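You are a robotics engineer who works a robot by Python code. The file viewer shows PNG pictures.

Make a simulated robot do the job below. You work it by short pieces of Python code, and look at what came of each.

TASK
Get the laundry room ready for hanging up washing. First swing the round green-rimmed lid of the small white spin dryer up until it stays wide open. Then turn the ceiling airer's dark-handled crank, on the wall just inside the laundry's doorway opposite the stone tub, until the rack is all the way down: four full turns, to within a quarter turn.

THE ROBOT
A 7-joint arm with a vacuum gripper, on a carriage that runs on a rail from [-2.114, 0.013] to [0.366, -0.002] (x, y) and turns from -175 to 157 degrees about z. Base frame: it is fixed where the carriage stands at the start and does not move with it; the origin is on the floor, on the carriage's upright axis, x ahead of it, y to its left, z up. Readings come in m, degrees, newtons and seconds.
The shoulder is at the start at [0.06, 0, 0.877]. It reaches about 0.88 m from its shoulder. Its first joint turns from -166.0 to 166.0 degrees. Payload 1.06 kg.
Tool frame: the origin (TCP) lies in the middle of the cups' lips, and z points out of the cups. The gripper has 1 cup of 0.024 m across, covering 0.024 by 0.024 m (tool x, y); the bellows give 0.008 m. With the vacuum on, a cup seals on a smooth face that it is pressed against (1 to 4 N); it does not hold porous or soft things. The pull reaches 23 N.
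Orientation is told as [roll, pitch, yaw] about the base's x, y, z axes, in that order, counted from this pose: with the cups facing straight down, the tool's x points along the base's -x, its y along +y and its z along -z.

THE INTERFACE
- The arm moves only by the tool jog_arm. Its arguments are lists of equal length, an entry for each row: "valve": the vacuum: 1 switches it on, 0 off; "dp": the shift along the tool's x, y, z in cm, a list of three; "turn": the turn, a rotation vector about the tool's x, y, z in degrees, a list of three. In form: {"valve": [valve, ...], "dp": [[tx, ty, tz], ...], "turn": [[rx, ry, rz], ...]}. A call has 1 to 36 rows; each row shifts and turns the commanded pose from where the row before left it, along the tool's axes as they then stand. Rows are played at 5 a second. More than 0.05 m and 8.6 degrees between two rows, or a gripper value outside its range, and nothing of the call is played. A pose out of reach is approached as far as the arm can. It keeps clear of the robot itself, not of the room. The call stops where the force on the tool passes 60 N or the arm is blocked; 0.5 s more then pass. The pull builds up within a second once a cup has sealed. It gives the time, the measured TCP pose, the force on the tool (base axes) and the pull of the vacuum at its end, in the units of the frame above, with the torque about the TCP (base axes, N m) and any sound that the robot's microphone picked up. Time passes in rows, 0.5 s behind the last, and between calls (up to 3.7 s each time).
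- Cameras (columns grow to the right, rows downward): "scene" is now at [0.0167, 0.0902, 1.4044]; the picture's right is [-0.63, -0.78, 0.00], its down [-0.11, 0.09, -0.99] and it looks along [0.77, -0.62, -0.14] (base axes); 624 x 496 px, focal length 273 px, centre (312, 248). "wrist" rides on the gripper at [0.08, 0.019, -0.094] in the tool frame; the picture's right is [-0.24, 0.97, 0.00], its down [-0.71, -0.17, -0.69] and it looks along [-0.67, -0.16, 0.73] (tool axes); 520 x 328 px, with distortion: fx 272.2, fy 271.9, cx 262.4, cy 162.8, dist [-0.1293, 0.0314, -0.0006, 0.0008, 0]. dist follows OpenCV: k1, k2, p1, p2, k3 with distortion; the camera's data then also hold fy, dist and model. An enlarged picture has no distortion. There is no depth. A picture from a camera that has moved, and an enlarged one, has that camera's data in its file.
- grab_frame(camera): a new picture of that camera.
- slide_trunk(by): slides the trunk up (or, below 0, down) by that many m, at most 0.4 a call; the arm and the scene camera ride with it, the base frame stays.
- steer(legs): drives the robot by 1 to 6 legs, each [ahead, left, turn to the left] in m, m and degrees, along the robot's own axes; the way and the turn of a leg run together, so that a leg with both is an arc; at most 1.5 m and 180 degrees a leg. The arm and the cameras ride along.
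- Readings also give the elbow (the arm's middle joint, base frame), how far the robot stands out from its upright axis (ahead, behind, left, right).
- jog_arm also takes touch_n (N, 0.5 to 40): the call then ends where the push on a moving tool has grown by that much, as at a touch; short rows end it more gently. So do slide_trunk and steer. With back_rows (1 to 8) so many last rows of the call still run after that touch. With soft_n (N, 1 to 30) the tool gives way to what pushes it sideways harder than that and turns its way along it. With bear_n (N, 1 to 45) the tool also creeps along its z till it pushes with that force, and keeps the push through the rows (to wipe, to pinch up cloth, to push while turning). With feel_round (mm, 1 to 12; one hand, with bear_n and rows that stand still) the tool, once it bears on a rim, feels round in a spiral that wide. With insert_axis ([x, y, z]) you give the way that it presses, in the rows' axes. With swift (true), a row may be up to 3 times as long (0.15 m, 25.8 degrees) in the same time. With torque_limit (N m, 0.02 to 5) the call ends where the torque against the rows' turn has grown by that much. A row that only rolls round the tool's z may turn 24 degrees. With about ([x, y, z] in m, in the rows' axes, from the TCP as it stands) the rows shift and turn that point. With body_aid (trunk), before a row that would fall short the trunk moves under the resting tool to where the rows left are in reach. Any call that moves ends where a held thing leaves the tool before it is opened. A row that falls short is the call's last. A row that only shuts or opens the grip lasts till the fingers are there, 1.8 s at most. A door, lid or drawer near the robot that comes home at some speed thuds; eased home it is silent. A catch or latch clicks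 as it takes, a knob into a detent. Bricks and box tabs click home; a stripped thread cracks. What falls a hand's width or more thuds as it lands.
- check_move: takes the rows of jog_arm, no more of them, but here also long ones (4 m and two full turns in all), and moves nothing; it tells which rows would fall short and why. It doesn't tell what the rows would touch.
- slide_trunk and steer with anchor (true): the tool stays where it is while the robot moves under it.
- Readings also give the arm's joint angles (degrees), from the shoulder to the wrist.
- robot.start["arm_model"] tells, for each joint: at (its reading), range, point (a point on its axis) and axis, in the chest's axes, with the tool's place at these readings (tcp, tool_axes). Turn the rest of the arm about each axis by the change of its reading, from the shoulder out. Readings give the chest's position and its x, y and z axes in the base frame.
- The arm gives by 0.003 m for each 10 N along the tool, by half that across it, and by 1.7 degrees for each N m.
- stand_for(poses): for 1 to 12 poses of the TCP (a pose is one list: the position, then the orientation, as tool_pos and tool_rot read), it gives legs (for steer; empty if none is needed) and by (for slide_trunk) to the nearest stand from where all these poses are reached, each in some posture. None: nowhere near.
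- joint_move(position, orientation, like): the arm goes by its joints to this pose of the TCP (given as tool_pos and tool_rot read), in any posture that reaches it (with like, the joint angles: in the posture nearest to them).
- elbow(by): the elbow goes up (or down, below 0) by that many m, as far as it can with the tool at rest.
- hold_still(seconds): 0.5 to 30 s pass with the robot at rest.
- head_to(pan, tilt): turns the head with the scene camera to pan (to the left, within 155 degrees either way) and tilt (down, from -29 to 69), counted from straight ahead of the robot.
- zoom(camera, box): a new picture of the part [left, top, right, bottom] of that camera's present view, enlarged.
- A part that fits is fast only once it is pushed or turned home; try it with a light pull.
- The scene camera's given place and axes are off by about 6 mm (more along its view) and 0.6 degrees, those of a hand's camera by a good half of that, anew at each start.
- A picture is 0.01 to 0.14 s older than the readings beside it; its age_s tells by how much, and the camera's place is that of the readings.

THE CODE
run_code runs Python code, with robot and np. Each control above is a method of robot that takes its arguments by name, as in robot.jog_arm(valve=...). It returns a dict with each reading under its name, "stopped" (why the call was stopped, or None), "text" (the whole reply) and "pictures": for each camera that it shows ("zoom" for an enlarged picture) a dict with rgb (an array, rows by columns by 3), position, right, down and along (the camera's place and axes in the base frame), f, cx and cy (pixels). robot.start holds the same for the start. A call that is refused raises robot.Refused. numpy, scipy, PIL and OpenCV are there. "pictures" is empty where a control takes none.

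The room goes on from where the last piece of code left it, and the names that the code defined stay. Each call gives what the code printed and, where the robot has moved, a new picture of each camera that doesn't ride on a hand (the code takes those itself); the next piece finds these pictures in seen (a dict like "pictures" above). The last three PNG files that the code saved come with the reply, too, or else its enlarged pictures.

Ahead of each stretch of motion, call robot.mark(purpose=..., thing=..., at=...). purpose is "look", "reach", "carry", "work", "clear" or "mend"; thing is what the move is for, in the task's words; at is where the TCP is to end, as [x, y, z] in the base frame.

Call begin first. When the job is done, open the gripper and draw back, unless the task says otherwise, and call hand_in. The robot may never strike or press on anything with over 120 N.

Request:
begin()

```text
The code runs in /workdir/runs/start0.
time: 0.0
tool_pos: [0.1747, -0.4259, 0.9999]
tool_rot: [0.0, 0.0, -0.1]
ft_force: [-0.7, 0.8, -0.5]
wrist_torque: [0.02, 0.01, -0.03]
pull: 0.0
joint angles: [60.1, 10.0, -17.3, 86.4, 3.0, 84.0, -77.5]
elbow: [0.0964, -0.0845, 1.1999]
trunk travel left (down, up): [-0.284, 0.306]
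robot x, y, heading: [0.0002, 0.0017, 0.1]
stands out: [0.577, 2.325, 0.226, 0.472]
chest position: [-0.001, 0.0006, 0.8771]
chest axes: [[1.0, 0.0, 0.0], [0.0, 1.0, 0.0], [0.0, 0.0, 1.0]]
head pan, tilt: [-38.8, 8.1]
at 0 s; pictures: scene
```

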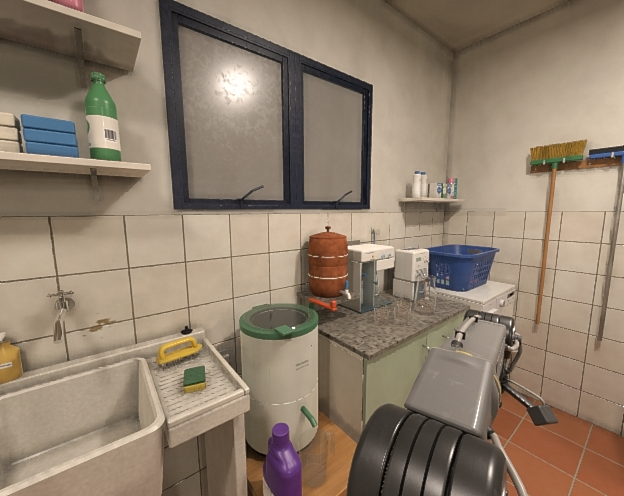

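```python
import json
s=robot.start
for k,v in s.items():
    if k not in('pictures',): print(k, v)
for k,v in s['pictures'].items():
    print(k,{a:b for a,b in v.items() if a!='rgb'})
z=robot.zoom(camera='scene',box=[220,280,340,375])
w=robot.grab_frame(camera='wrist')
from PIL import Image
Image.fromarray(z['pictures']['zoom']['rgb']).save('z.png')
Image.fromarray(w['pictures']['wrist']['rgb']).save('w.png')
print({a:b for a,b in z['pictures']['zoom'].items() if a!='rgb'})
print({a:b for a,b in w['pictures']['wrist'].items() if a!='rgb'})
```

```text
stopped None
text time: 0.0
tool_pos: [0.1747, -0.4259, 0.9999]
tool_rot: [0.0, 0.0, -0.1]
ft_force: [-0.7, 0.8, -0.5]
wrist_torque: [0.02, 0.01, -0.03]
pull: 0.0
joint angles: [60.1, 10.0, -17.3, 86.4, 3.0, 84.0, -77.5]
elbow: [0.0964, -0.0845, 1.1999]
trunk travel left (down, up): [-0.284, 0.306]
robot x, y, heading: [0.0002, 0.0017, 0.1]
stands out: [0.577, 2.325, 0.226, 0.472]
chest position: [-0.001, 0.0006, 0.8771]
chest axes: [[1.0, 0.0, 0.0], [0.0, 1.0, 0.0], [0.0, 0.0, 1.0]]
head pan, tilt: [-38.8, 8.1]
time 0.0
tool_pos [0.1747, -0.4259, 0.9999]
tool_rot [0.0, 0.0, -0.1]
ft_force [-0.7, 0.8, -0.5]
wrist_torque [0.02, 0.01, -0.03]
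pull 0.0
joint angles [60.1, 10.0, -17.3, 86.4, 3.0, 84.0, -77.5]
elbow [0.0964, -0.0845, 1.1999]
trunk travel left (down, up) [-0.284, 0.306]
robot x, y, heading [0.0002, 0.0017, 0.1]
stands out [0.577, 2.325, 0.226, 0.472]
chest position [-0.001, 0.0006, 0.8771]
chest axes [[1.0, 0.0, 0.0], [0.0, 1.0, 0.0], [0.0, 0.0, 1.0]]
head pan, tilt [-38.8, 8.1]
arm_model {'at': [60.12, 10.0, -17.3, 86.41, 2.98, 84.05, -77.48], 'range': [[-164.0, 164.0], [-84.0, 118.0], [-147.0, 147.0], [2.0, 147.0], [-164.0, 164.0], [-115.0, 115.0], [-172.0, 172.0]], 'point': [[0.06, 0.0, -0.1637], [0.06, 0.0, 0.0], [0.0686, -0.015, 0.0979], [0.0964, -0.0855, 0.3202], [0.1231, -0.1968, 0.3454], [0.1741, -0.4264, 0.3209], [0.1741, -0.4264, 0.2509]], 'axis': [[0.0, 0.0, -1.0], [0.8671, 0.4982, 0.0], [0.0865, -0.1505, 0.9848], [0.9737, 0.2217, -0.0516], [0.2156, -0.971, -0.1037], [0.9762, 0.2168, 0.0001], [0.0001, 0.0, -1.0]], 'slides': [False, False, False, False, False, False, False], 'tcp': [0.1741, -0.4264, 0.1229], 'tool_axes': [[-1.0, 0.0, -0.0001], [0.0, 1.0, 0.0], [0.0001, 0.0, -1.0]]}
scene {'position': array([0.0167, 0.0902, 1.4044]), 'right': array([-0.6261, -0.7797,  0.    ]), 'down': array([-0.1098,  0.0882, -0.99  ]), 'along': array([ 0.772 , -0.6199, -0.1408]), 'f': 272.6, 'cx': 312.0, 'cy': 248.0, 'age_s': 0.096}
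wrist {'position': array([ 0.0949, -0.4061,  1.0952]), 'right': array([ 2.348e-01,  9.720e-01, -4.000e-04]), 'down': array([ 0.7087, -0.1709,  0.6845]), 'along': array([ 0.6653, -0.161 , -0.7291]), 'f': 272.2, 'cx': 262.4, 'cy': 162.8, 'fy': 271.9, 'dist': array([-0.1293,  0.0314, -0.0006,  0.0008,  0.    ]), 'model': 'radial', 'age_s': 0.1}
{'position': array([0.0167, 0.0902, 1.4044]), 'right': array([-0.6261, -0.7797,  0.    ]), 'down': array([-0.1098,  0.0882, -0.99  ]), 'along': array([ 0.772 , -0.6199, -0.1408]), 'f': 1417.7, 'cx': 478.4, 'cy': -165.4, 'age_s': 0.096}
{'position': array([ 0.0949, -0.4061,  1.0952]), 'right': array([ 2.348e-01,  9.720e-01, -4.000e-04]), 'down': array([ 0.7087, -0.1709,  0.6845]), 'along': array([ 0.6653, -0.161 , -0.7291]), 'f': 272.2, 'cx': 262.4, 'cy': 162.8, 'fy': 271.9, 'dist': array([-0.1293,  0.0314, -0.0006,  0.0008,  0.    ]), 'model': 'radial', 'age_s': 0.1}
at 0 s; pictures: z.png, w.png
```

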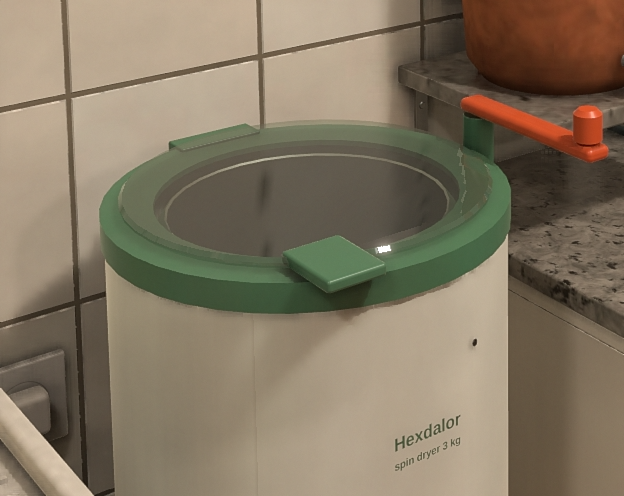

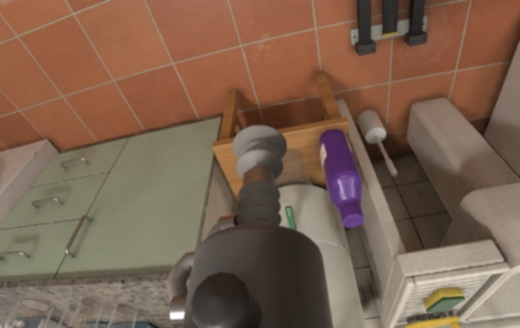

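```python
import pickle
P={}
P['s0']=robot.start['pictures']['scene']; P['z0']=z['pictures']['zoom']; P['w0']=w['pictures']['wrist']
def save(p,n,sc=1):
    im=Image.fromarray(p['rgb'])
    if sc!=1: im=im.resize((int(im.width*sc),int(im.height*sc)),Image.LANCZOS)
    im.save(n+'.png')
def grab(name,cam='scene',sc=1):
    p=robot.grab_frame(camera=cam)['pictures'][cam]; P[name]=p; save(p,name,sc); return p
def zoom(name,box,cam='scene',sc=1):
    p=robot.zoom(camera=cam,box=box)['pictures']['zoom']; P[name]=p; save(p,name,sc); return p
def info(p): print({a:b for a,b in p.items() if a!='rgb'})
robot.mark(purpose='look',thing='airer crank and rack',at=robot.start['tool_pos'])
r=robot.head_to(pan=-125,tilt=0); print(r['text']); info(grab('s1'))
```

```text
time: 2.0
tool_pos: [0.1747, -0.4259, 0.9999]
tool_rot: [0.0, 0.0, -0.1]
ft_force: [-1.2, -0.3, 0.0]
wrist_torque: [-0.01, -0.01, 0.0]
pull: 0.0
joint angles: [60.1, 10.0, -17.3, 86.4, 3.0, 84.0, -77.5]
elbow: [0.0964, -0.0845, 1.1999]
trunk travel left (down, up): [-0.284, 0.306]
robot x, y, heading: [0.0002, 0.0017, 0.1]
stands out: [0.577, 2.325, 0.227, 0.472]
chest position: [-0.001, 0.0006, 0.8771]
chest axes: [[1.0, 0.0, 0.0], [0.0, 1.0, 0.0], [0.0, 0.0, 1.0]]
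head pan, tilt: [-125.0, -0.1]
{'position': array([-0.115 ,  0.0733,  1.4183]), 'right': array([-0.8189,  0.5739,  0.    ]), 'down': array([-5.e-04, -7.e-04, -1.e+00]), 'along': array([-0.5739, -0.8189,  0.0009]), 'f': 272.6, 'cx': 312.0, 'cy': 248.0, 'age_s': 0.101}
at 2 s; pictures: scene, s1.png
```

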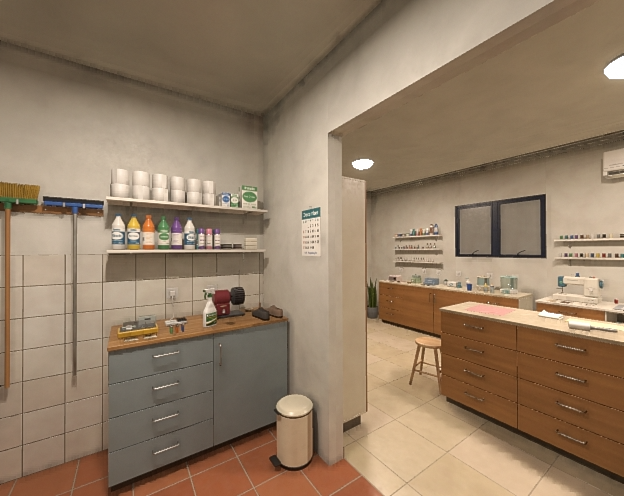

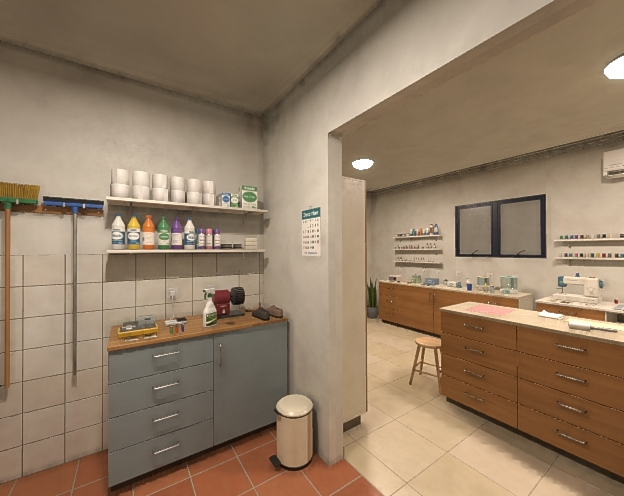

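```python
r=robot.head_to(pan=125,tilt=-5); print(r['text']); info(grab('s2'))
import os; os.remove('s2.png')
```

```text
time: 5.9
tool_pos: [0.1747, -0.4259, 0.9999]
tool_rot: [0.0, 0.0, -0.1]
ft_force: [1.3, 0.4, -0.8]
wrist_torque: [0.01, 0.01, -0.05]
pull: 0.2
joint angles: [60.1, 10.0, -17.3, 86.4, 3.0, 84.0, -77.5]
elbow: [0.0964, -0.0845, 1.1999]
trunk travel left (down, up): [-0.284, 0.306]
robot x, y, heading: [0.0002, 0.0017, 0.1]
stands out: [0.577, 2.325, 0.251, 0.472]
chest position: [-0.001, 0.0006, 0.8771]
chest axes: [[1.0, 0.0, 0.0], [0.0, 1.0, 0.0], [0.0, 0.0, 1.0]]
head pan, tilt: [125.1, -5.1]
{'position': array([-0.1136,  0.2281,  1.4266]), 'right': array([0.8184, 0.5746, 0.    ]), 'down': array([-0.0509,  0.0724, -0.9961]), 'along': array([-0.5724,  0.8152,  0.0885]), 'f': 272.6, 'cx': 312.0, 'cy': 248.0, 'age_s': 0.089}
at 6 s; pictures: scene
```

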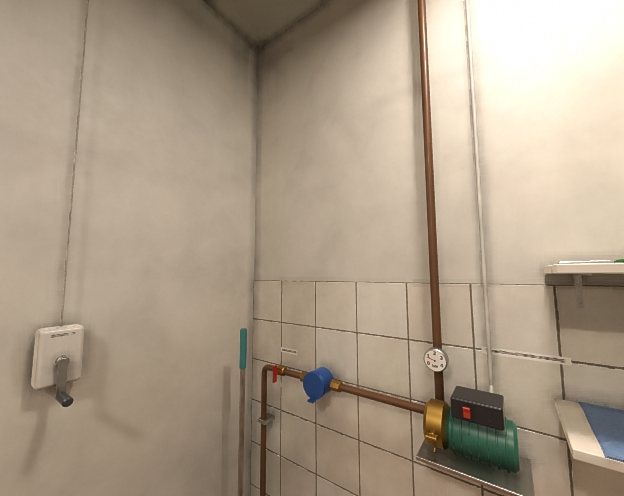

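```python
zoom('z2',[10,315,130,410]); os.remove('z2.png')
r=robot.head_to(pan=155,tilt=0); info(grab('s3')); os.remove('s3.png')
```

```text
{'position': array([-0.1467,  0.1928,  1.4181]), 'right': array([0.4271, 0.9042, 0.    ]), 'down': array([ 6.e-04, -3.e-04, -1.e+00]), 'along': array([-9.042e-01,  4.271e-01, -7.000e-04]), 'f': 272.6, 'cx': 312.0, 'cy': 248.0, 'age_s': 0.077}
at 7 s; pictures: scene, 010_zoom.png
```

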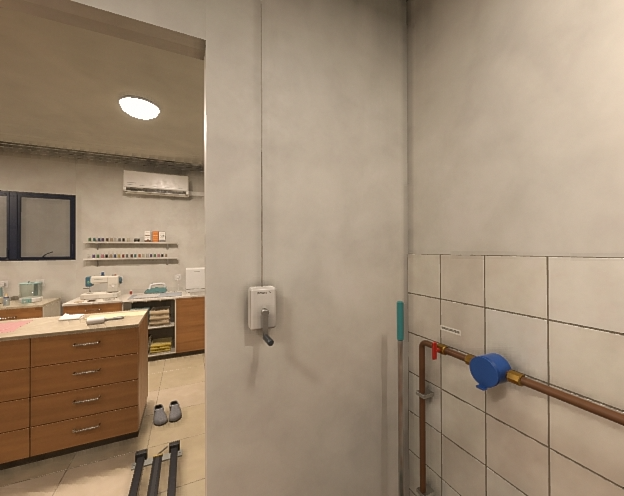

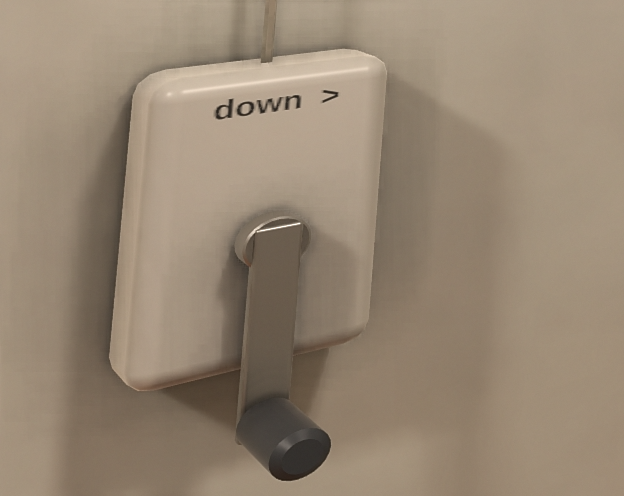

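```python
info(zoom('z3',[215,275,319,358]))
r=robot.head_to(pan=90,tilt=-29); info(grab('s4'))
r=robot.head_to(pan=20,tilt=-29); info(grab('s5')); os.remove('s5.png')
```

```text
{'position': array([-0.1467,  0.1928,  1.4181]), 'right': array([0.4271, 0.9042, 0.    ]), 'down': array([ 6.e-04, -3.e-04, -1.e+00]), 'along': array([-9.042e-01,  4.271e-01, -7.000e-04]), 'f': 1629.3, 'cx': 580.9, 'cy': -161.3, 'age_s': 0.077}
{'position': array([-0.0599,  0.2239,  1.4611]), 'right': array([ 1.    , -0.0015,  0.    ]), 'down': array([ 7.000e-04,  4.801e-01, -8.772e-01]), 'along': array([0.0013, 0.8772, 0.4801]), 'f': 272.6, 'cx': 312.0, 'cy': 248.0, 'age_s': 0.098}
{'position': array([0.0077, 0.1765, 1.4611]), 'right': array([ 0.3429, -0.9394,  0.    ]), 'down': array([ 0.451 ,  0.1646, -0.8772]), 'along': array([0.824 , 0.3008, 0.4801]), 'f': 272.6, 'cx': 312.0, 'cy': 248.0, 'age_s': 0.08}
at 11 s; pictures: scene, z3.png, s4.png
```

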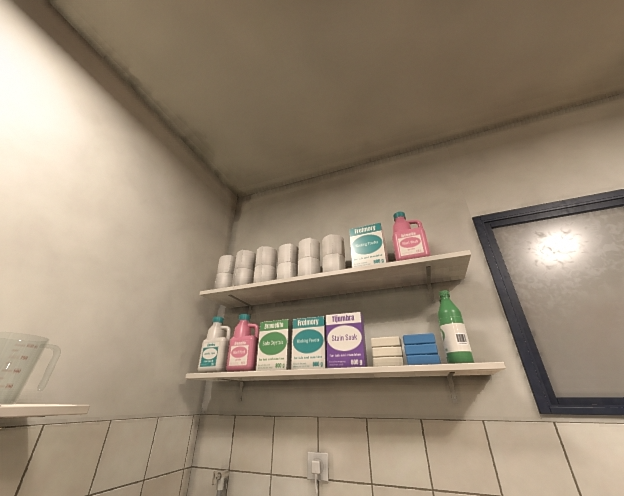

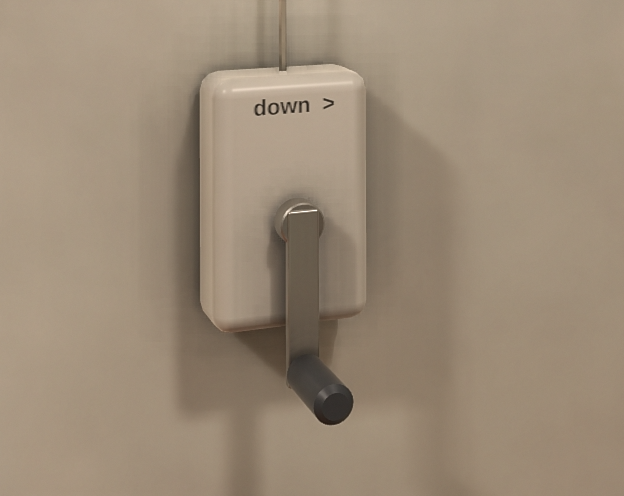

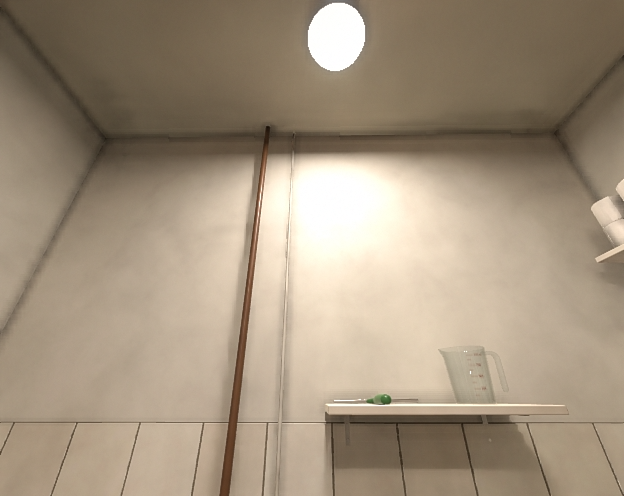

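```python
r=robot.head_to(pan=155,tilt=-29); info(grab('s6'))
r=robot.head_to(pan=-30,tilt=25); info(grab('s7')); os.remove('s7.png')
```

```text
{'position': array([-0.1253,  0.1825,  1.4611]), 'right': array([0.4259, 0.9048, 0.    ]), 'down': array([-0.4343,  0.2045, -0.8773]), 'along': array([-0.7937,  0.3736,  0.48  ]), 'f': 272.6, 'cx': 312.0, 'cy': 248.0, 'age_s': 0.091}
{'position': array([0.0244, 0.1031, 1.3755]), 'right': array([-0.4998, -0.8661,  0.    ]), 'down': array([-0.3644,  0.2103, -0.9072]), 'along': array([ 0.7857, -0.4534, -0.4207]), 'f': 272.6, 'cx': 312.0, 'cy': 248.0, 'age_s': 0.083}
at 17 s; pictures: scene, s6.png
```

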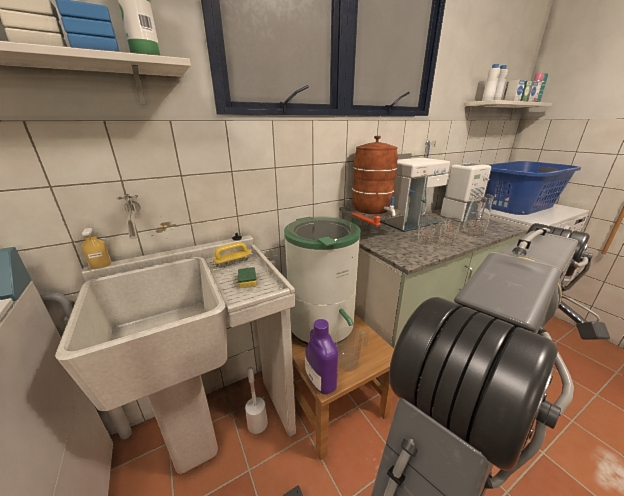

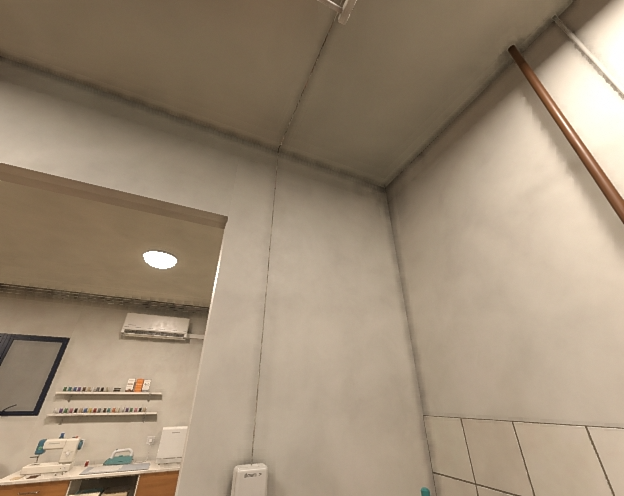

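```python
info(zoom('z7',[276,190,380,273],sc=2))
info(zoom('z7b',[500,210,624,350],sc=1.5))
info(zoom('z7c',[230,190,450,470],sc=2))
```

```text
{'position': array([0.0244, 0.1031, 1.3755]), 'right': array([-0.4998, -0.8661,  0.    ]), 'down': array([-0.3644,  0.2103, -0.9072]), 'along': array([ 0.7857, -0.4534, -0.4207]), 'f': 1629.3, 'cx': 216.4, 'cy': 346.6, 'age_s': 0.083}
{'position': array([0.0244, 0.1031, 1.3755]), 'right': array([-0.4998, -0.8661,  0.    ]), 'down': array([-0.3644,  0.2103, -0.9072]), 'along': array([ 0.7857, -0.4534, -0.4207]), 'f': 965.9, 'cx': -481.4, 'cy': 134.6, 'age_s': 0.083}
{'position': array([0.0244, 0.1031, 1.3755]), 'right': array([-0.4998, -0.8661,  0.    ]), 'down': array([-0.3644,  0.2103, -0.9072]), 'along': array([ 0.7857, -0.4534, -0.4207]), 'f': 483.0, 'cx': 262.4, 'cy': 102.7, 'age_s': 0.083}
at 17 s; pictures: z7.png, z7b.png, z7c.png
```

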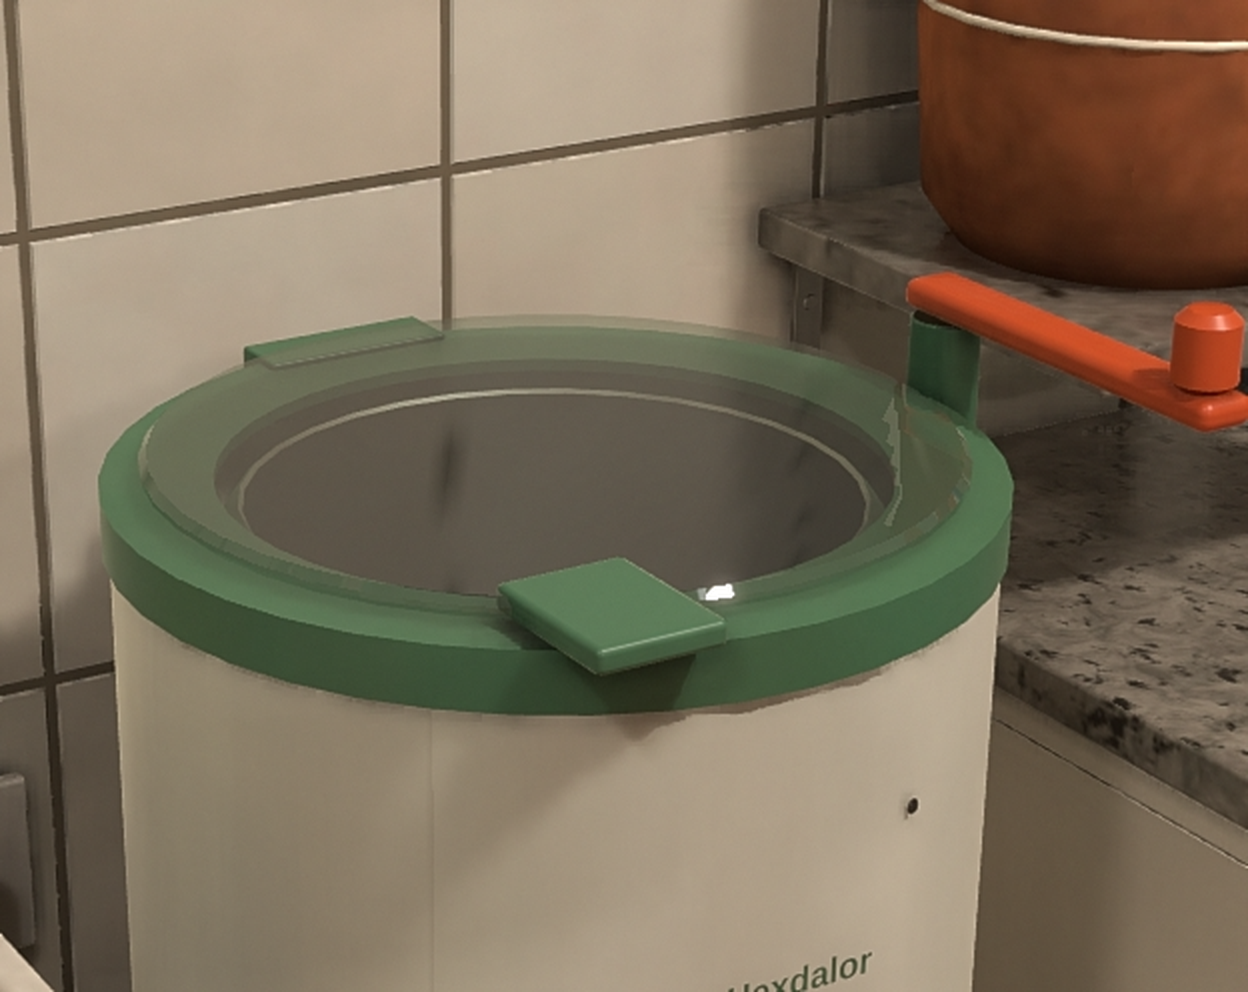

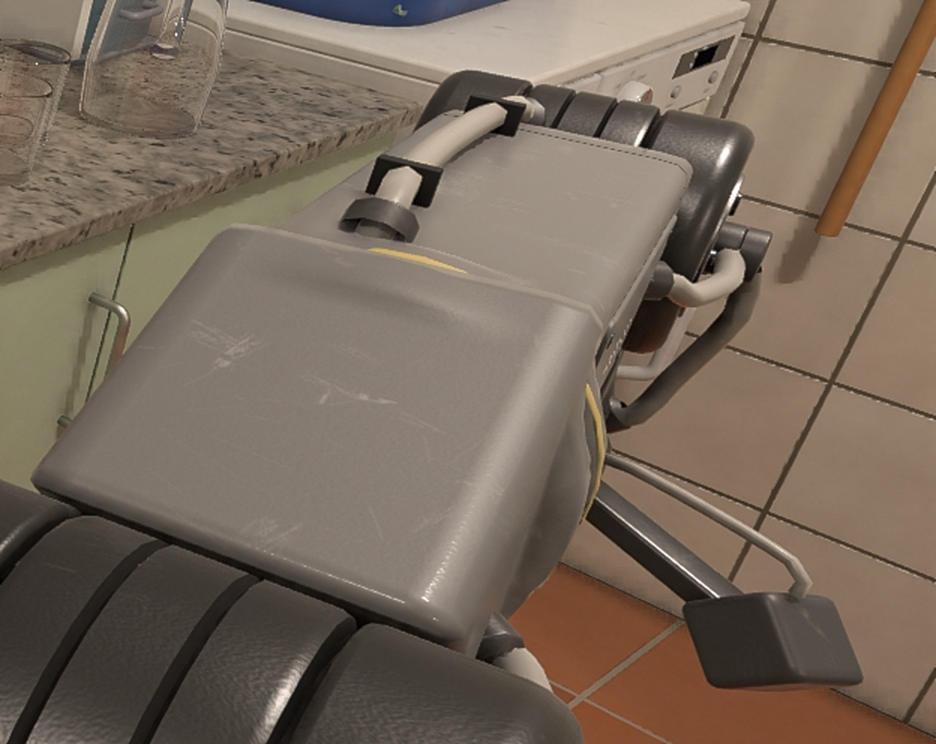

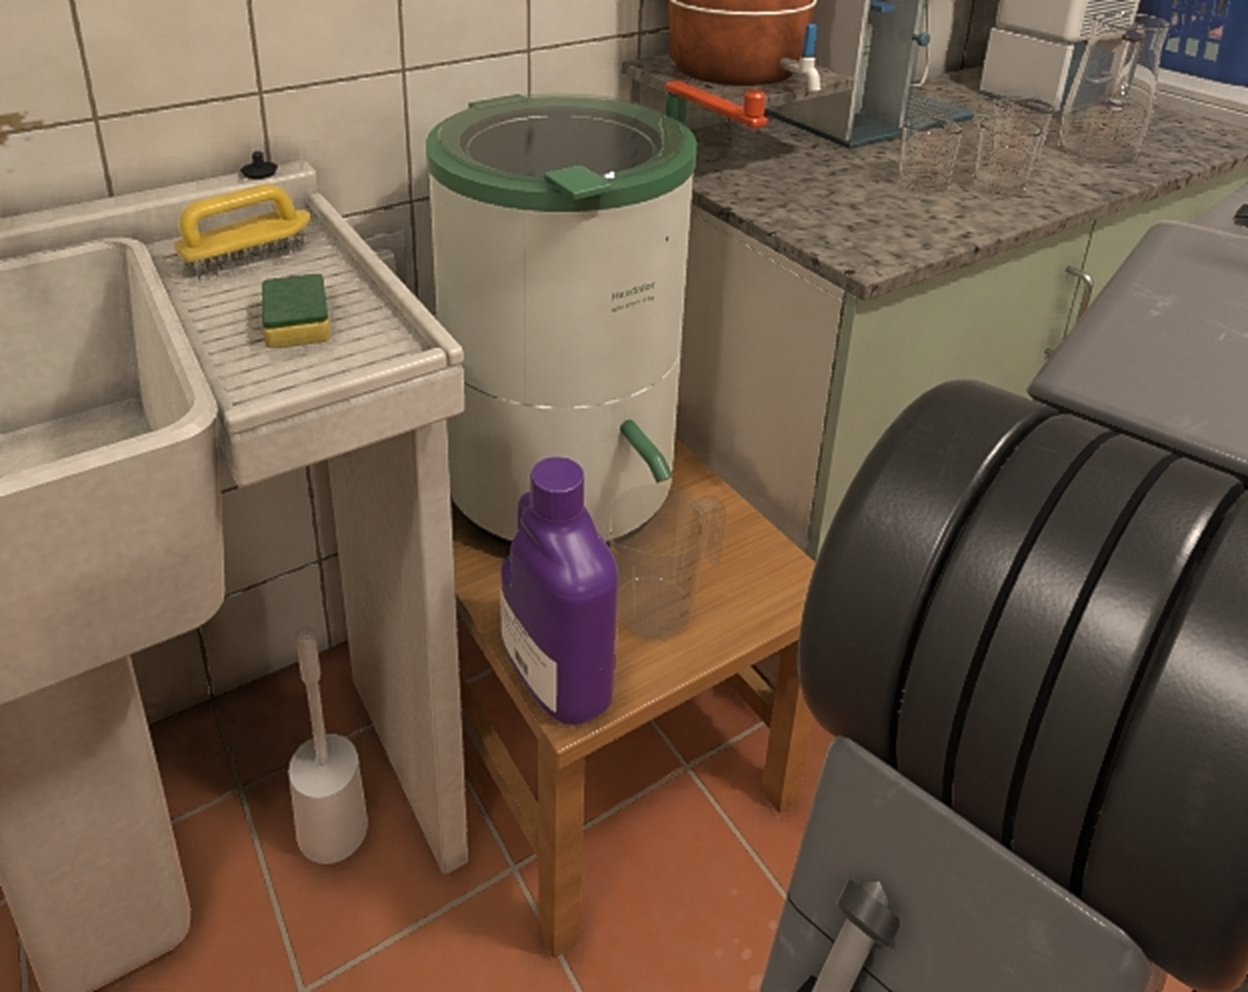

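```python
from scipy.spatial.transform import Rotation as Rot
from scipy.optimize import least_squares
import cv2
np.set_printoptions(precision=4,suppress=True,linewidth=160)
AM=robot.start['arm_model']
R0=np.diag([-1.,1,-1])
def rpy2R(r): return Rot.from_euler('xyz',r,degrees=True).as_matrix()@R0
def R2rpy(R): return Rot.from_matrix(R@R0.T).as_euler('xyz',degrees=True)
def ray(p,u,v):
    if 'dist' in p:
        K=np.array([[p['f'],0,p['cx']],[0,p['fy'],p['cy']],[0,0,1]])
        x,y=cv2.undistortPoints(np.array([[[u,v]]],float),K,np.array(p['dist']))[0,0]
    else: x,y=(u-p['cx'])/p['f'],(v-p['cy'])/p['f']
    d=np.array(p['along'])+x*np.array(p['right'])+y*np.array(p['down'])
    return np.array(p['position']),d/np.linalg.norm(d)
def proj(p,X):
    d=np.atleast_2d(X)-np.array(p['position'])
    c=np.stack([d@p['right'],d@p['down'],d@p['along']],1)
    if 'dist' in p:
        K=np.array([[p['f'],0,p['cx']],[0,p['fy'],p['cy']],[0,0,1]])
        return cv2.projectPoints(c,np.zeros(3),np.zeros(3),K,np.array(p['dist']))[0][:,0].squeeze()
    return np.stack([p['cx']+p['f']*c[:,0]/c[:,2],p['cy']+p['f']*c[:,1]/c[:,2]],1).squeeze()
def plane(p,u,v,ax,val):
    o,d=ray(p,u,v); return o+d*(val-o[ax])/d[ax]
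def tri(obs):
    A=np.zeros((3,3));b=np.zeros(3);rs=[]
    for p,u,v in obs:
        o,d=ray(p,u,v);M=np.eye(3)-np.outer(d,d);A+=M;b+=M@o;rs.append((M,o))
    X=np.linalg.solve(A,b); return X,np.array([np.linalg.norm(M@(X-o)) for M,o in rs])
PT=np.array(AM['point']);AX=np.array(AM['axis']);AX/=np.linalg.norm(AX,axis=1)[:,None];Q0=np.array(AM['at']);RG=np.array(AM['range'])
def fk(q,cp=np.zeros(3),hd=0,all=False):
    R=Rot.from_euler('z',hd,degrees=True).as_matrix();t=np.array(cp,float);pts=[]
    for i in range(7):
        pts.append(R@PT[i]+t)
        Ri=Rot.from_rotvec(AX[i]*np.radians(q[i]-Q0[i])).as_matrix()
        t=t+R@(PT[i]-Ri@PT[i]);R=R@Ri
    p=R@np.array(AM['tcp'])+t;Rt=R@np.array(AM['tool_axes']).T
    return (p,Rt,np.array(pts)) if all else (p,Rt)
def ik(p,R,q0,cp,hd,w=1e-4):
    def f(q):
        pp,RR=fk(q,cp,hd); return np.r_[(pp-p)*10,Rot.from_matrix(RR@R.T).as_rotvec()*3,w*(q-q0)]
    s=least_squares(f,np.clip(q0,RG[:,0]+.01,RG[:,1]-.01),bounds=(RG[:,0],RG[:,1]))
    return s.x,np.linalg.norm(s.fun[:3])/10,np.degrees(np.linalg.norm(s.fun[3:6])/3)
print(fk(np.zeros(7),all=True))
p=P['z7c']
for n,(u,v) in dict(leg1=(556,955),leg2=(780,808),slab=(446,872),wall1=(240,690),wall2=(335,648)).items(): print(n,plane(p,u/2,v/2,2,0))
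for n,(u,v,x) in dict(stool=(557,745,.6),board=(463,365,.69),tab=(594,187,.8)).items(): print(n,plane(p,u/2,v/2,0,x))
save(P['w0'],'w0',2.4)
```

```text
(array([ 0.0599, -0.    ,  0.877 ]), array([[ 1.    , -0.    , -0.0002],
       [ 0.    ,  1.    ,  0.    ],
       [ 0.0002, -0.    ,  1.    ]]), array([[ 0.06  ,  0.    , -0.1637],
       [ 0.06  ,  0.    ,  0.    ],
       [ 0.06  , -0.    ,  0.0994],
       [ 0.0969, -0.0001,  0.3314],
       [ 0.06  , -0.    ,  0.4426],
       [ 0.0599, -0.    ,  0.679 ],
       [ 0.0599, -0.    ,  0.749 ]]))
leg1 [ 0.6198 -0.286   0.    ]
leg2 [ 0.6188 -0.6651  0.    ]
slab [ 0.78   -0.2092  0.    ]
wall1 [ 1.2027 -0.0423 -0.    ]
wall2 [ 1.2035 -0.2042  0.    ]
stool [ 0.6    -0.2682  0.4315]
board [ 0.69   -0.2161  0.8741]
tab [ 0.8    -0.4292  0.9621]
at 17 s; pictures: w0.png
```

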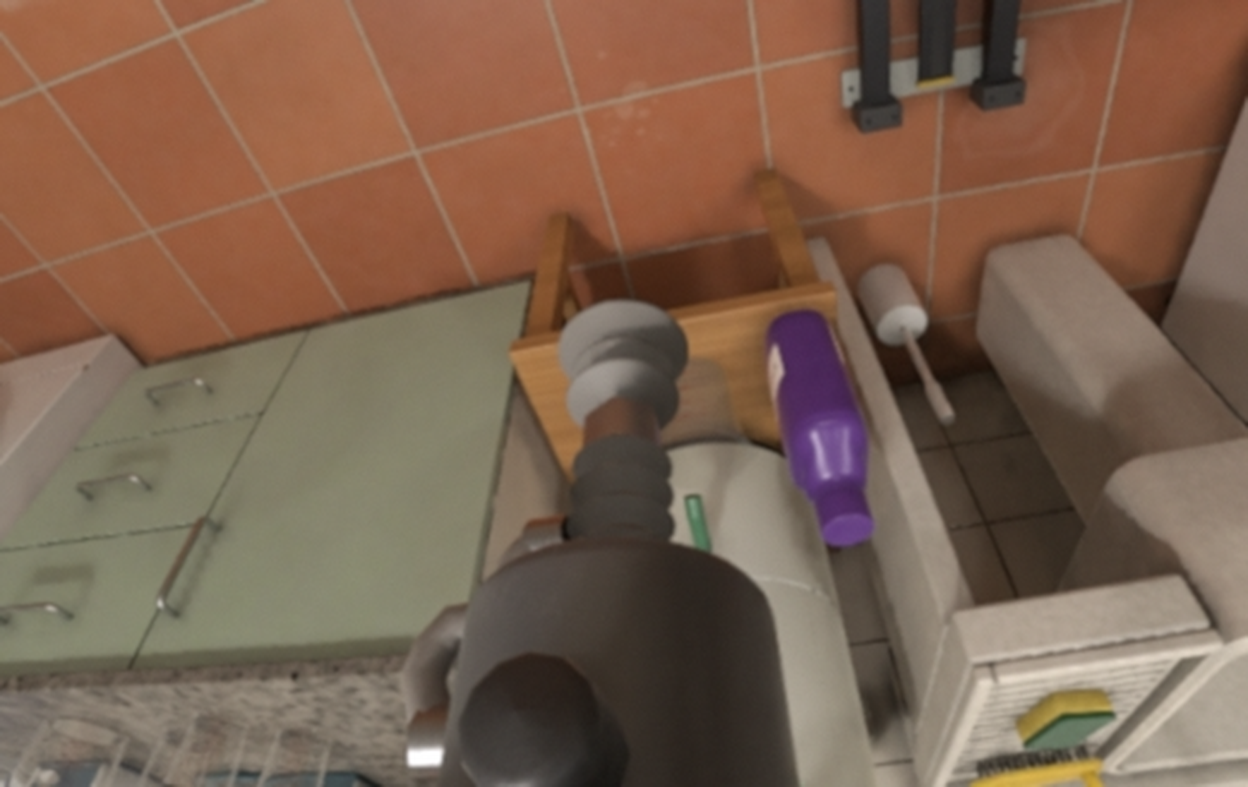

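```python
from PIL import ImageDraw
def overlay(p,curves,name,sc=2,pts=None):
    im=Image.fromarray(p['rgb']);im=im.resize((int(im.width*sc),int(im.height*sc)),Image.LANCZOS);d=ImageDraw.Draw(im)
    cols=['red','cyan','yellow','lime','magenta','blue','orange','white']
    for i,c in enumerate(curves):
        uv=np.atleast_2d(proj(p,np.array(c)))*sc
        if len(uv)>1: d.line([tuple(x) for x in uv],fill=cols[i%8],width=1)
        else: x,y=uv[0]; d.line([(x-6,y),(x+6,y)],fill=cols[i%8]); d.line([(x,y-6),(x,y+6)],fill=cols[i%8])
    im.save(name+'.png')
th=np.linspace(0,2*np.pi,73)
def ring(c,R,r): return np.array(c)+(np.stack([r*np.cos(th),r*np.sin(th),0*th],1))@R.T
tp=np.array(robot.start['tool_pos']);tR=rpy2R(robot.start['tool_rot'])
prof=[(0,.012),(-.018,.0095),(-.032,.007),(-.05,.007),(-.055,.022),(-.08,.022)]
overlay(P['w0'],[ring(tp+tR[:,2]*z,tR,r) for z,r in prof],'o',2.4)
```

```text
at 17 s; pictures: o.png
```

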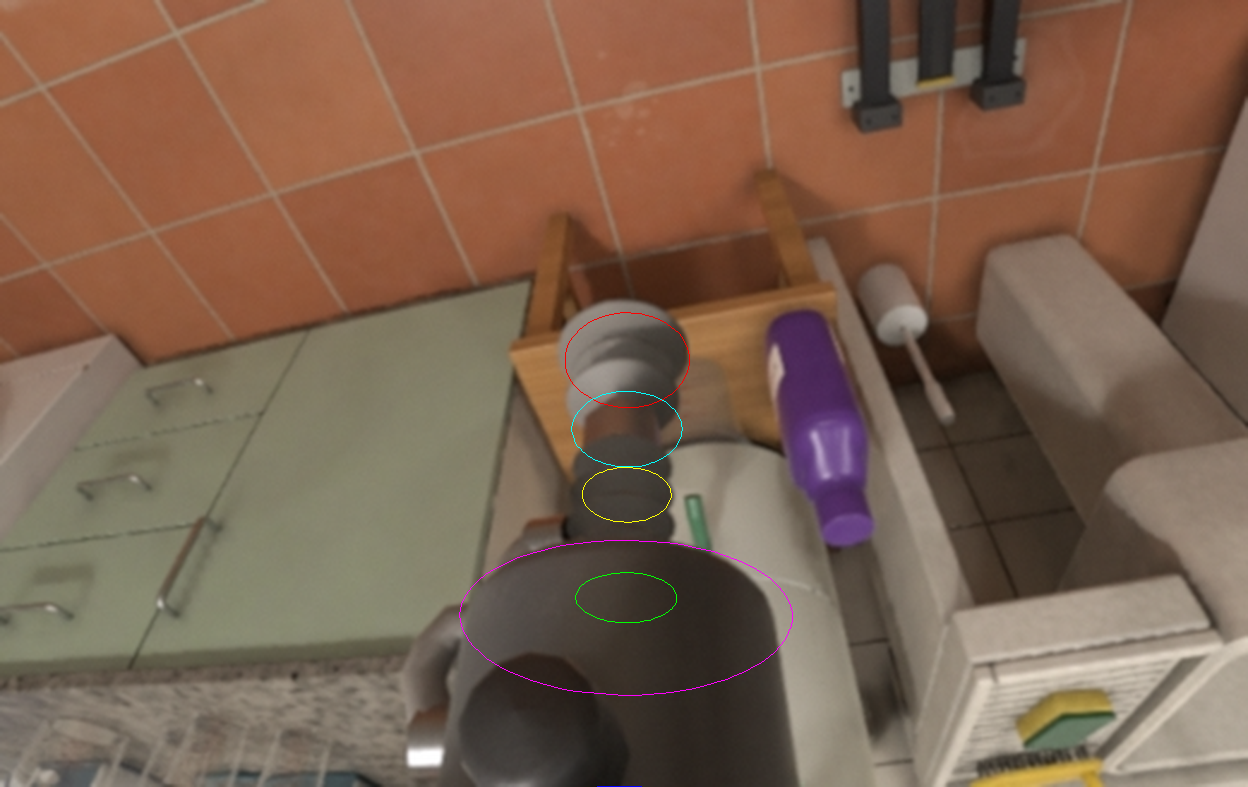

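```python
robot.mark(purpose='reach',thing='spin dryer lid',at=[0.30,-0.456,1.22])
r=robot.steer(legs=[[0.36,0,0],[0,0,-30]]); print(r['text'])
info(grab('s8'))
r=robot.slide_trunk(by=0.22); print(r['text'])
info(grab('s9')); os.remove('s9.png')
```

```text
time: 20.4
tool_pos: [0.2891, -0.4578, 1.0003]
tool_rot: [0.1, 0.0, -30.1]
ft_force: [-0.9, -0.6, 0.0]
wrist_torque: [0.02, 0.01, -0.01]
pull: 0.1
joint angles: [60.1, 10.0, -17.3, 86.4, 3.0, 84.1, -77.5]
elbow: [0.3916, -0.1201, 1.1944]
trunk travel left (down, up): [-0.284, 0.306]
robot x, y, heading: [0.3561, -0.0015, -30.1]
stands out: [0.255, 2.384, 0.222, 1.435]
chest position: [0.3516, -0.0012, 0.8778]
chest axes: [[0.8649, -0.5019, 0.0], [0.5019, 0.8649, 0.0], [0.0, 0.0, 1.0]]
head pan, tilt: [-30.0, 24.9]
{'position': array([0.4251, 0.075 , 1.3755]), 'right': array([-0.867 , -0.4982,  0.    ]), 'down': array([-0.2096,  0.3648, -0.9072]), 'along': array([ 0.452 , -0.7866, -0.4208]), 'f': 272.6, 'cx': 312.0, 'cy': 248.0, 'age_s': 0.071}
time: 23.4
tool_pos: [0.2896, -0.4585, 1.219]
tool_rot: [0.1, 0.0, -30.1]
ft_force: [0.5, 0.8, -0.4]
wrist_torque: [-0.02, -0.01, 0.01]
pull: 0.0
joint angles: [60.1, 9.9, -17.3, 86.6, 3.0, 83.9, -77.5]
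elbow: [0.3917, -0.1208, 1.4184]
trunk travel left (down, up): [-0.504, 0.086]
robot x, y, heading: [0.356, -0.0015, -30.1]
stands out: [0.255, 2.383, 0.222, 1.435]
chest position: [0.3528, -0.0021, 1.0971]
chest axes: [[0.8648, -0.5021, 0.0], [0.5021, 0.8648, 0.0], [0.0, 0.0, 1.0]]
head pan, tilt: [-30.0, 24.9]
{'position': array([0.4251, 0.075 , 1.5959]), 'right': array([-0.8671, -0.4981,  0.    ]), 'down': array([-0.2095,  0.3647, -0.9072]), 'along': array([ 0.4519, -0.7867, -0.4206]), 'f': 272.6, 'cx': 312.0, 'cy': 248.0, 'age_s': 0.079}
at 23 s; pictures: scene, s8.png
```

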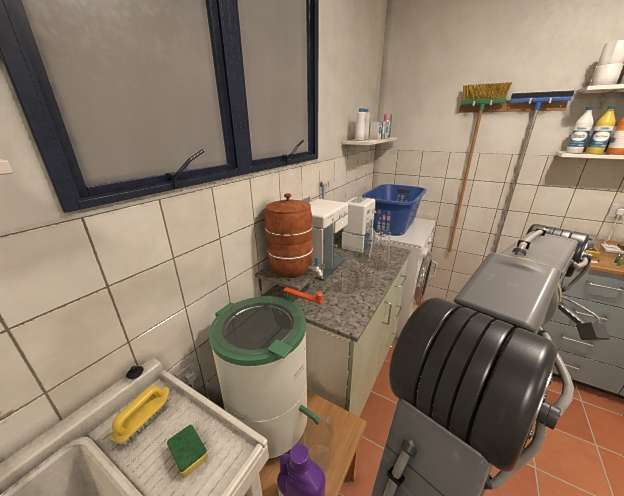

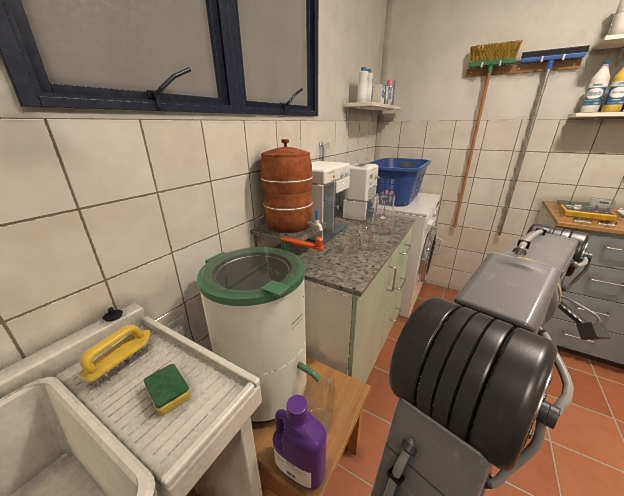

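```python
info(zoom('z9',[202,278,330,380],sc=2))
def crop(p,box,name,sc):
    im=Image.fromarray(p['rgb']).crop(box); im.resize((int(im.width*sc),int(im.height*sc)),Image.BICUBIC).save(name+'.png')
crop(P['s8'],(190,225,330,320),'c8',8)
```

```text
{'position': array([0.4251, 0.075 , 1.5959]), 'right': array([-0.8671, -0.4981,  0.    ]), 'down': array([-0.2095,  0.3647, -0.9072]), 'along': array([ 0.4519, -0.7867, -0.4206]), 'f': 1325.8, 'cx': 535.7, 'cy': -145.9, 'age_s': 0.079}
at 23 s; pictures: z9.png, c8.png
```

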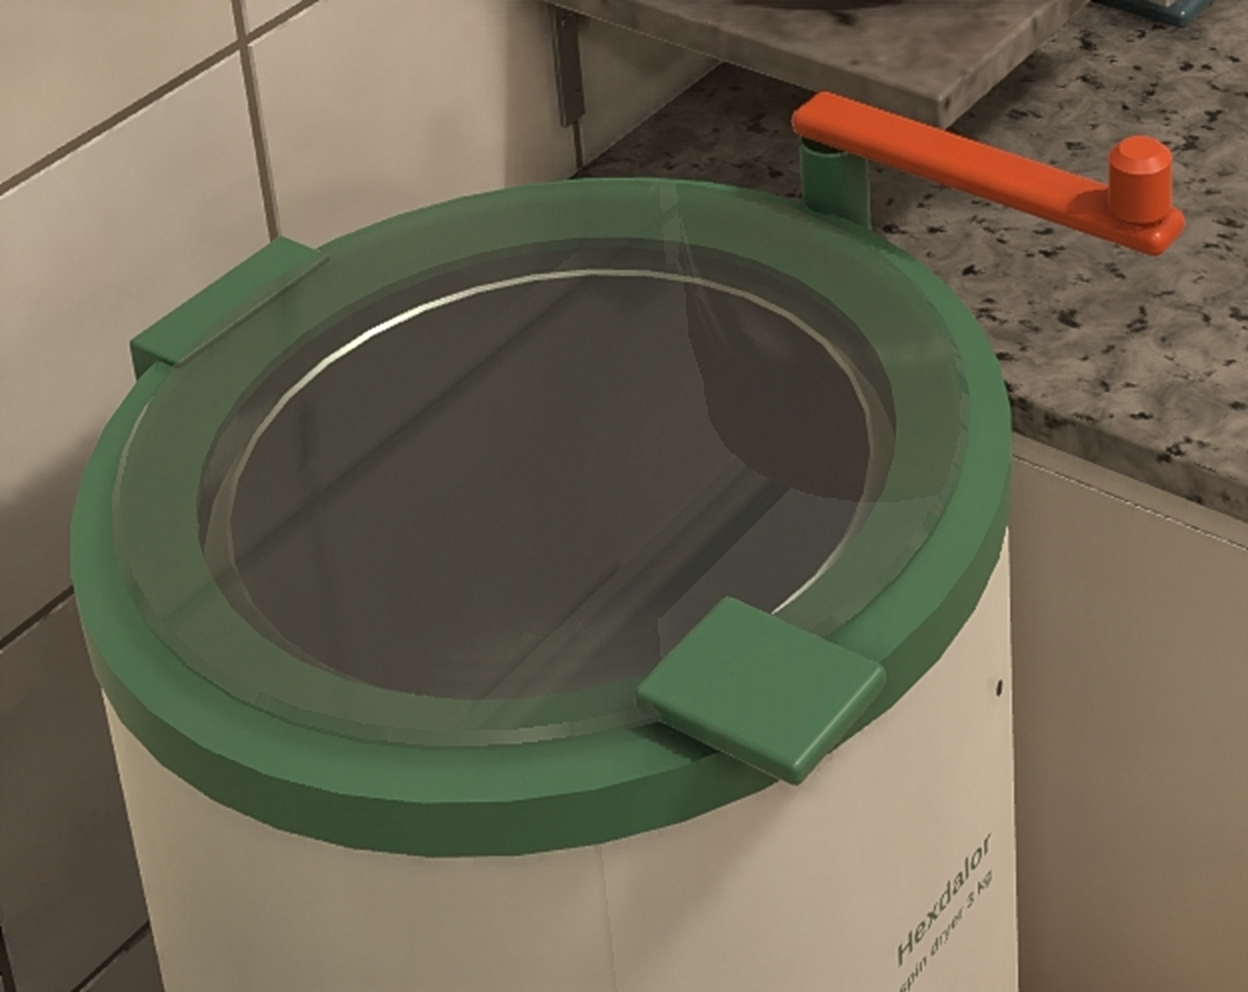

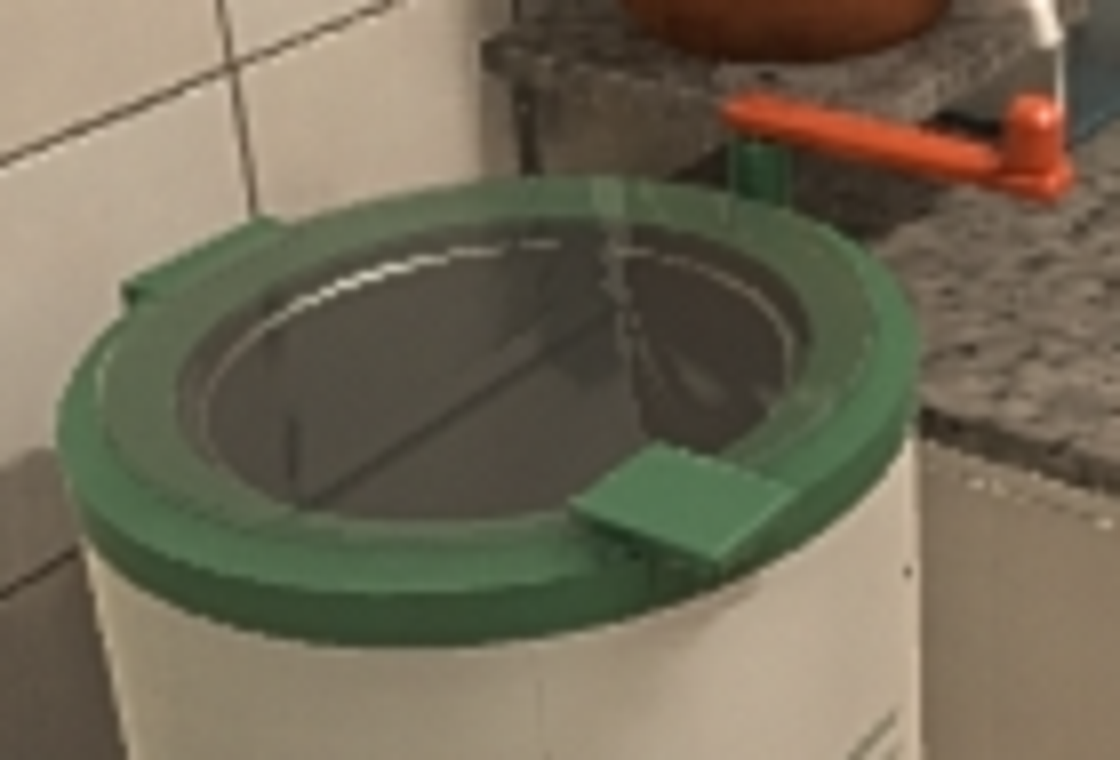

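```python
F={'tabFL':((600,654),(797,768)),'tabFR':((724,618),(884,669)),'tabBR':((620,558),(729,597)),'tabBL':((499,585),(637,692)),
'hBL':((245,347),(131,343)),'hBR':((413,317),(282,236)),'hFL':((275,367),(176,363)),'hFR':((445,335),(329,257)),'knob':((1208,309),(1141,148)),'dot':((912,805),(999,688)),'tile':((447,170),(242,42))}
for k,(a,b) in F.items(): print(k,*tri([(P['z7'],a[0]/2,a[1]/2),(P['z9'],b[0]/2,b[1]/2)]))
# self calibration of the scene camera
sift=cv2.SIFT_create(contrastThreshold=0.02)
def feats(p):
    g=cv2.cvtColor(p['rgb'],cv2.COLOR_RGB2GRAY);k,d=sift.detectAndCompute(g,None);return np.array([x.pt for x in k])+0.25,d
def match(a,b):
    ka,da=feats(P[a]);kb,db=feats(P[b]);m=cv2.BFMatcher().knnMatch(da,db,k=2)
    out=[]
    for x,y in m:
        if x.distance<0.75*y.distance:
            u,v=ka[x.queryIdx],kb[x.trainIdx];X,e=tri([(P[a],*u),(P[b],*v)]);dist=(X-P[a]['position'])@P[a]['along']
            if dist>0.5 and e.max()/dist<0.01: out.append(np.r_[u,v])
    return np.array(out)
pairs=[('s0','s7'),('s7','s8'),('s8','s9'),('s7','s9'),('s0','s8'),('s1','s8'),('s1','s9'),('s0','s5'),('s2','s3'),('s3','s6'),('s0','s1'),('s5','s7')]
M={pr:match(*pr) for pr in pairs};print({k:len(v) for k,v in M.items()})
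def corr(p,c):
    B=np.stack([p['right'],p['down'],p['along']],1);B2=B@Rot.from_rotvec(c[:3]).as_matrix()
    q=dict(p);q['right'],q['down'],q['along']=B2.T;q['position']=p['position']+B@c[3:6];return q
def dirs(p,uv):
    d=p['along']+np.outer((uv[:,0]-p['cx'])/p['f'],p['right'])+np.outer((uv[:,1]-p['cy'])/p['f'],p['down']);return d/np.linalg.norm(d,axis=1)[:,None]
M[('z7','z9')]=np.array([np.r_[a,b]/2 for a,b in F.values()])
def res(c):
    o=[]
    for (a,b),m in M.items():
        if len(m)==0: continue
        pa,pb=corr(P[a],c),corr(P[b],c);t=pb['position']-pa['position'];da,db=dirs(pa,m[:,:2]),dirs(pb,m[:,2:])
        n1=np.cross(t,da);n2=np.cross(t,db);o.append((n1*db).sum(1)/np.sqrt((n1**2).sum(1)+(n2**2).sum(1))*272/0.3)
    return np.r_[np.concatenate(o),c[:3]/0.008,c[3:]/0.006]
s=least_squares(res,np.zeros(6),loss='soft_l1',x_scale=0.01);CS=s.x
print(np.degrees(CS[:3]),CS[3:],np.median(abs(res(np.zeros(6)))),np.median(abs(res(CS))))
sd=np.sqrt(np.diag(np.linalg.inv(s.jac.T@s.jac)));print(np.degrees(sd[:3]),sd[3:])
for k,(a,b) in F.items(): print(k,*tri([(corr(P['z7'],CS),a[0]/2,a[1]/2),(corr(P['z9'],CS),b[0]/2,b[1]/2)]))
```

```text
tabFL [ 0.7957 -0.4019  0.9621] [0.0001 0.0001]
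tabFR [ 0.793  -0.4461  0.9655] [0.0001 0.0001]
tabBR [ 0.8563 -0.4488  0.9629] [0.0004 0.0004]
tabBL [ 0.8568 -0.4018  0.9626] [0.0002 0.0002]
hBL [ 1.1435 -0.4549  0.95  ] [0.0005 0.0005]
hBR [ 1.1432 -0.533   0.95  ] [0.0001 0.0001]
hFL [ 1.1223 -0.4573  0.9474] [0.0006 0.0006]
hFR [ 1.1169 -0.5327  0.9497] [0.0004 0.0004]
knob [ 0.82   -0.6645  1.0241] [0.0005 0.0005]
dot [ 0.8077 -0.5387  0.8696] [0.0003 0.0003]
tile [ 1.2224 -0.5949  0.984 ] [0.0005 0.0005]
{('s0', 's7'): 239, ('s7', 's8'): 60, ('s8', 's9'): 198, ('s7', 's9'): 26, ('s0', 's8'): 65, ('s1', 's8'): 0, ('s1', 's9'): 2, ('s0', 's5'): 24, ('s2', 's3'): 34, ('s3', 's6'): 26, ('s0', 's1'): 6, ('s5', 's7'): 11}
[ 0.2659 -0.481   0.2297] [-0.0004 -0.008  -0.008 ] 1.158910643159007 0.7607840936487824
[0.0606 0.063  0.0145] [0.0015 0.0015 0.0013]
tabFL [ 0.8034 -0.397   0.9743] [0.0007 0.0007]
tabFR [ 0.8011 -0.4417  0.9774] [0.0005 0.0005]
tabBR [ 0.8646 -0.4438  0.9754] [0.001 0.001]
tabBL [ 0.8647 -0.3965  0.9755] [0.0004 0.0004]
hBL [ 1.1526 -0.448   0.9651] [0.0004 0.0004]
hBR [ 1.1533 -0.5267  0.9646] [0.0007 0.0007]
hFL [ 1.1314 -0.4505  0.9623] [0.0002 0.0002]
hFR [ 1.127  -0.5266  0.9641] [0.0004 0.0004]
knob [ 0.8297 -0.6619  1.0355] [0.001 0.001]
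dot [ 0.8179 -0.5352  0.8803] [0.0005 0.0005]
tile [ 1.2333 -0.5887  0.9991] [0.0003 0.0003]
at 23 s; pictures: none, as the robot has not moved
```

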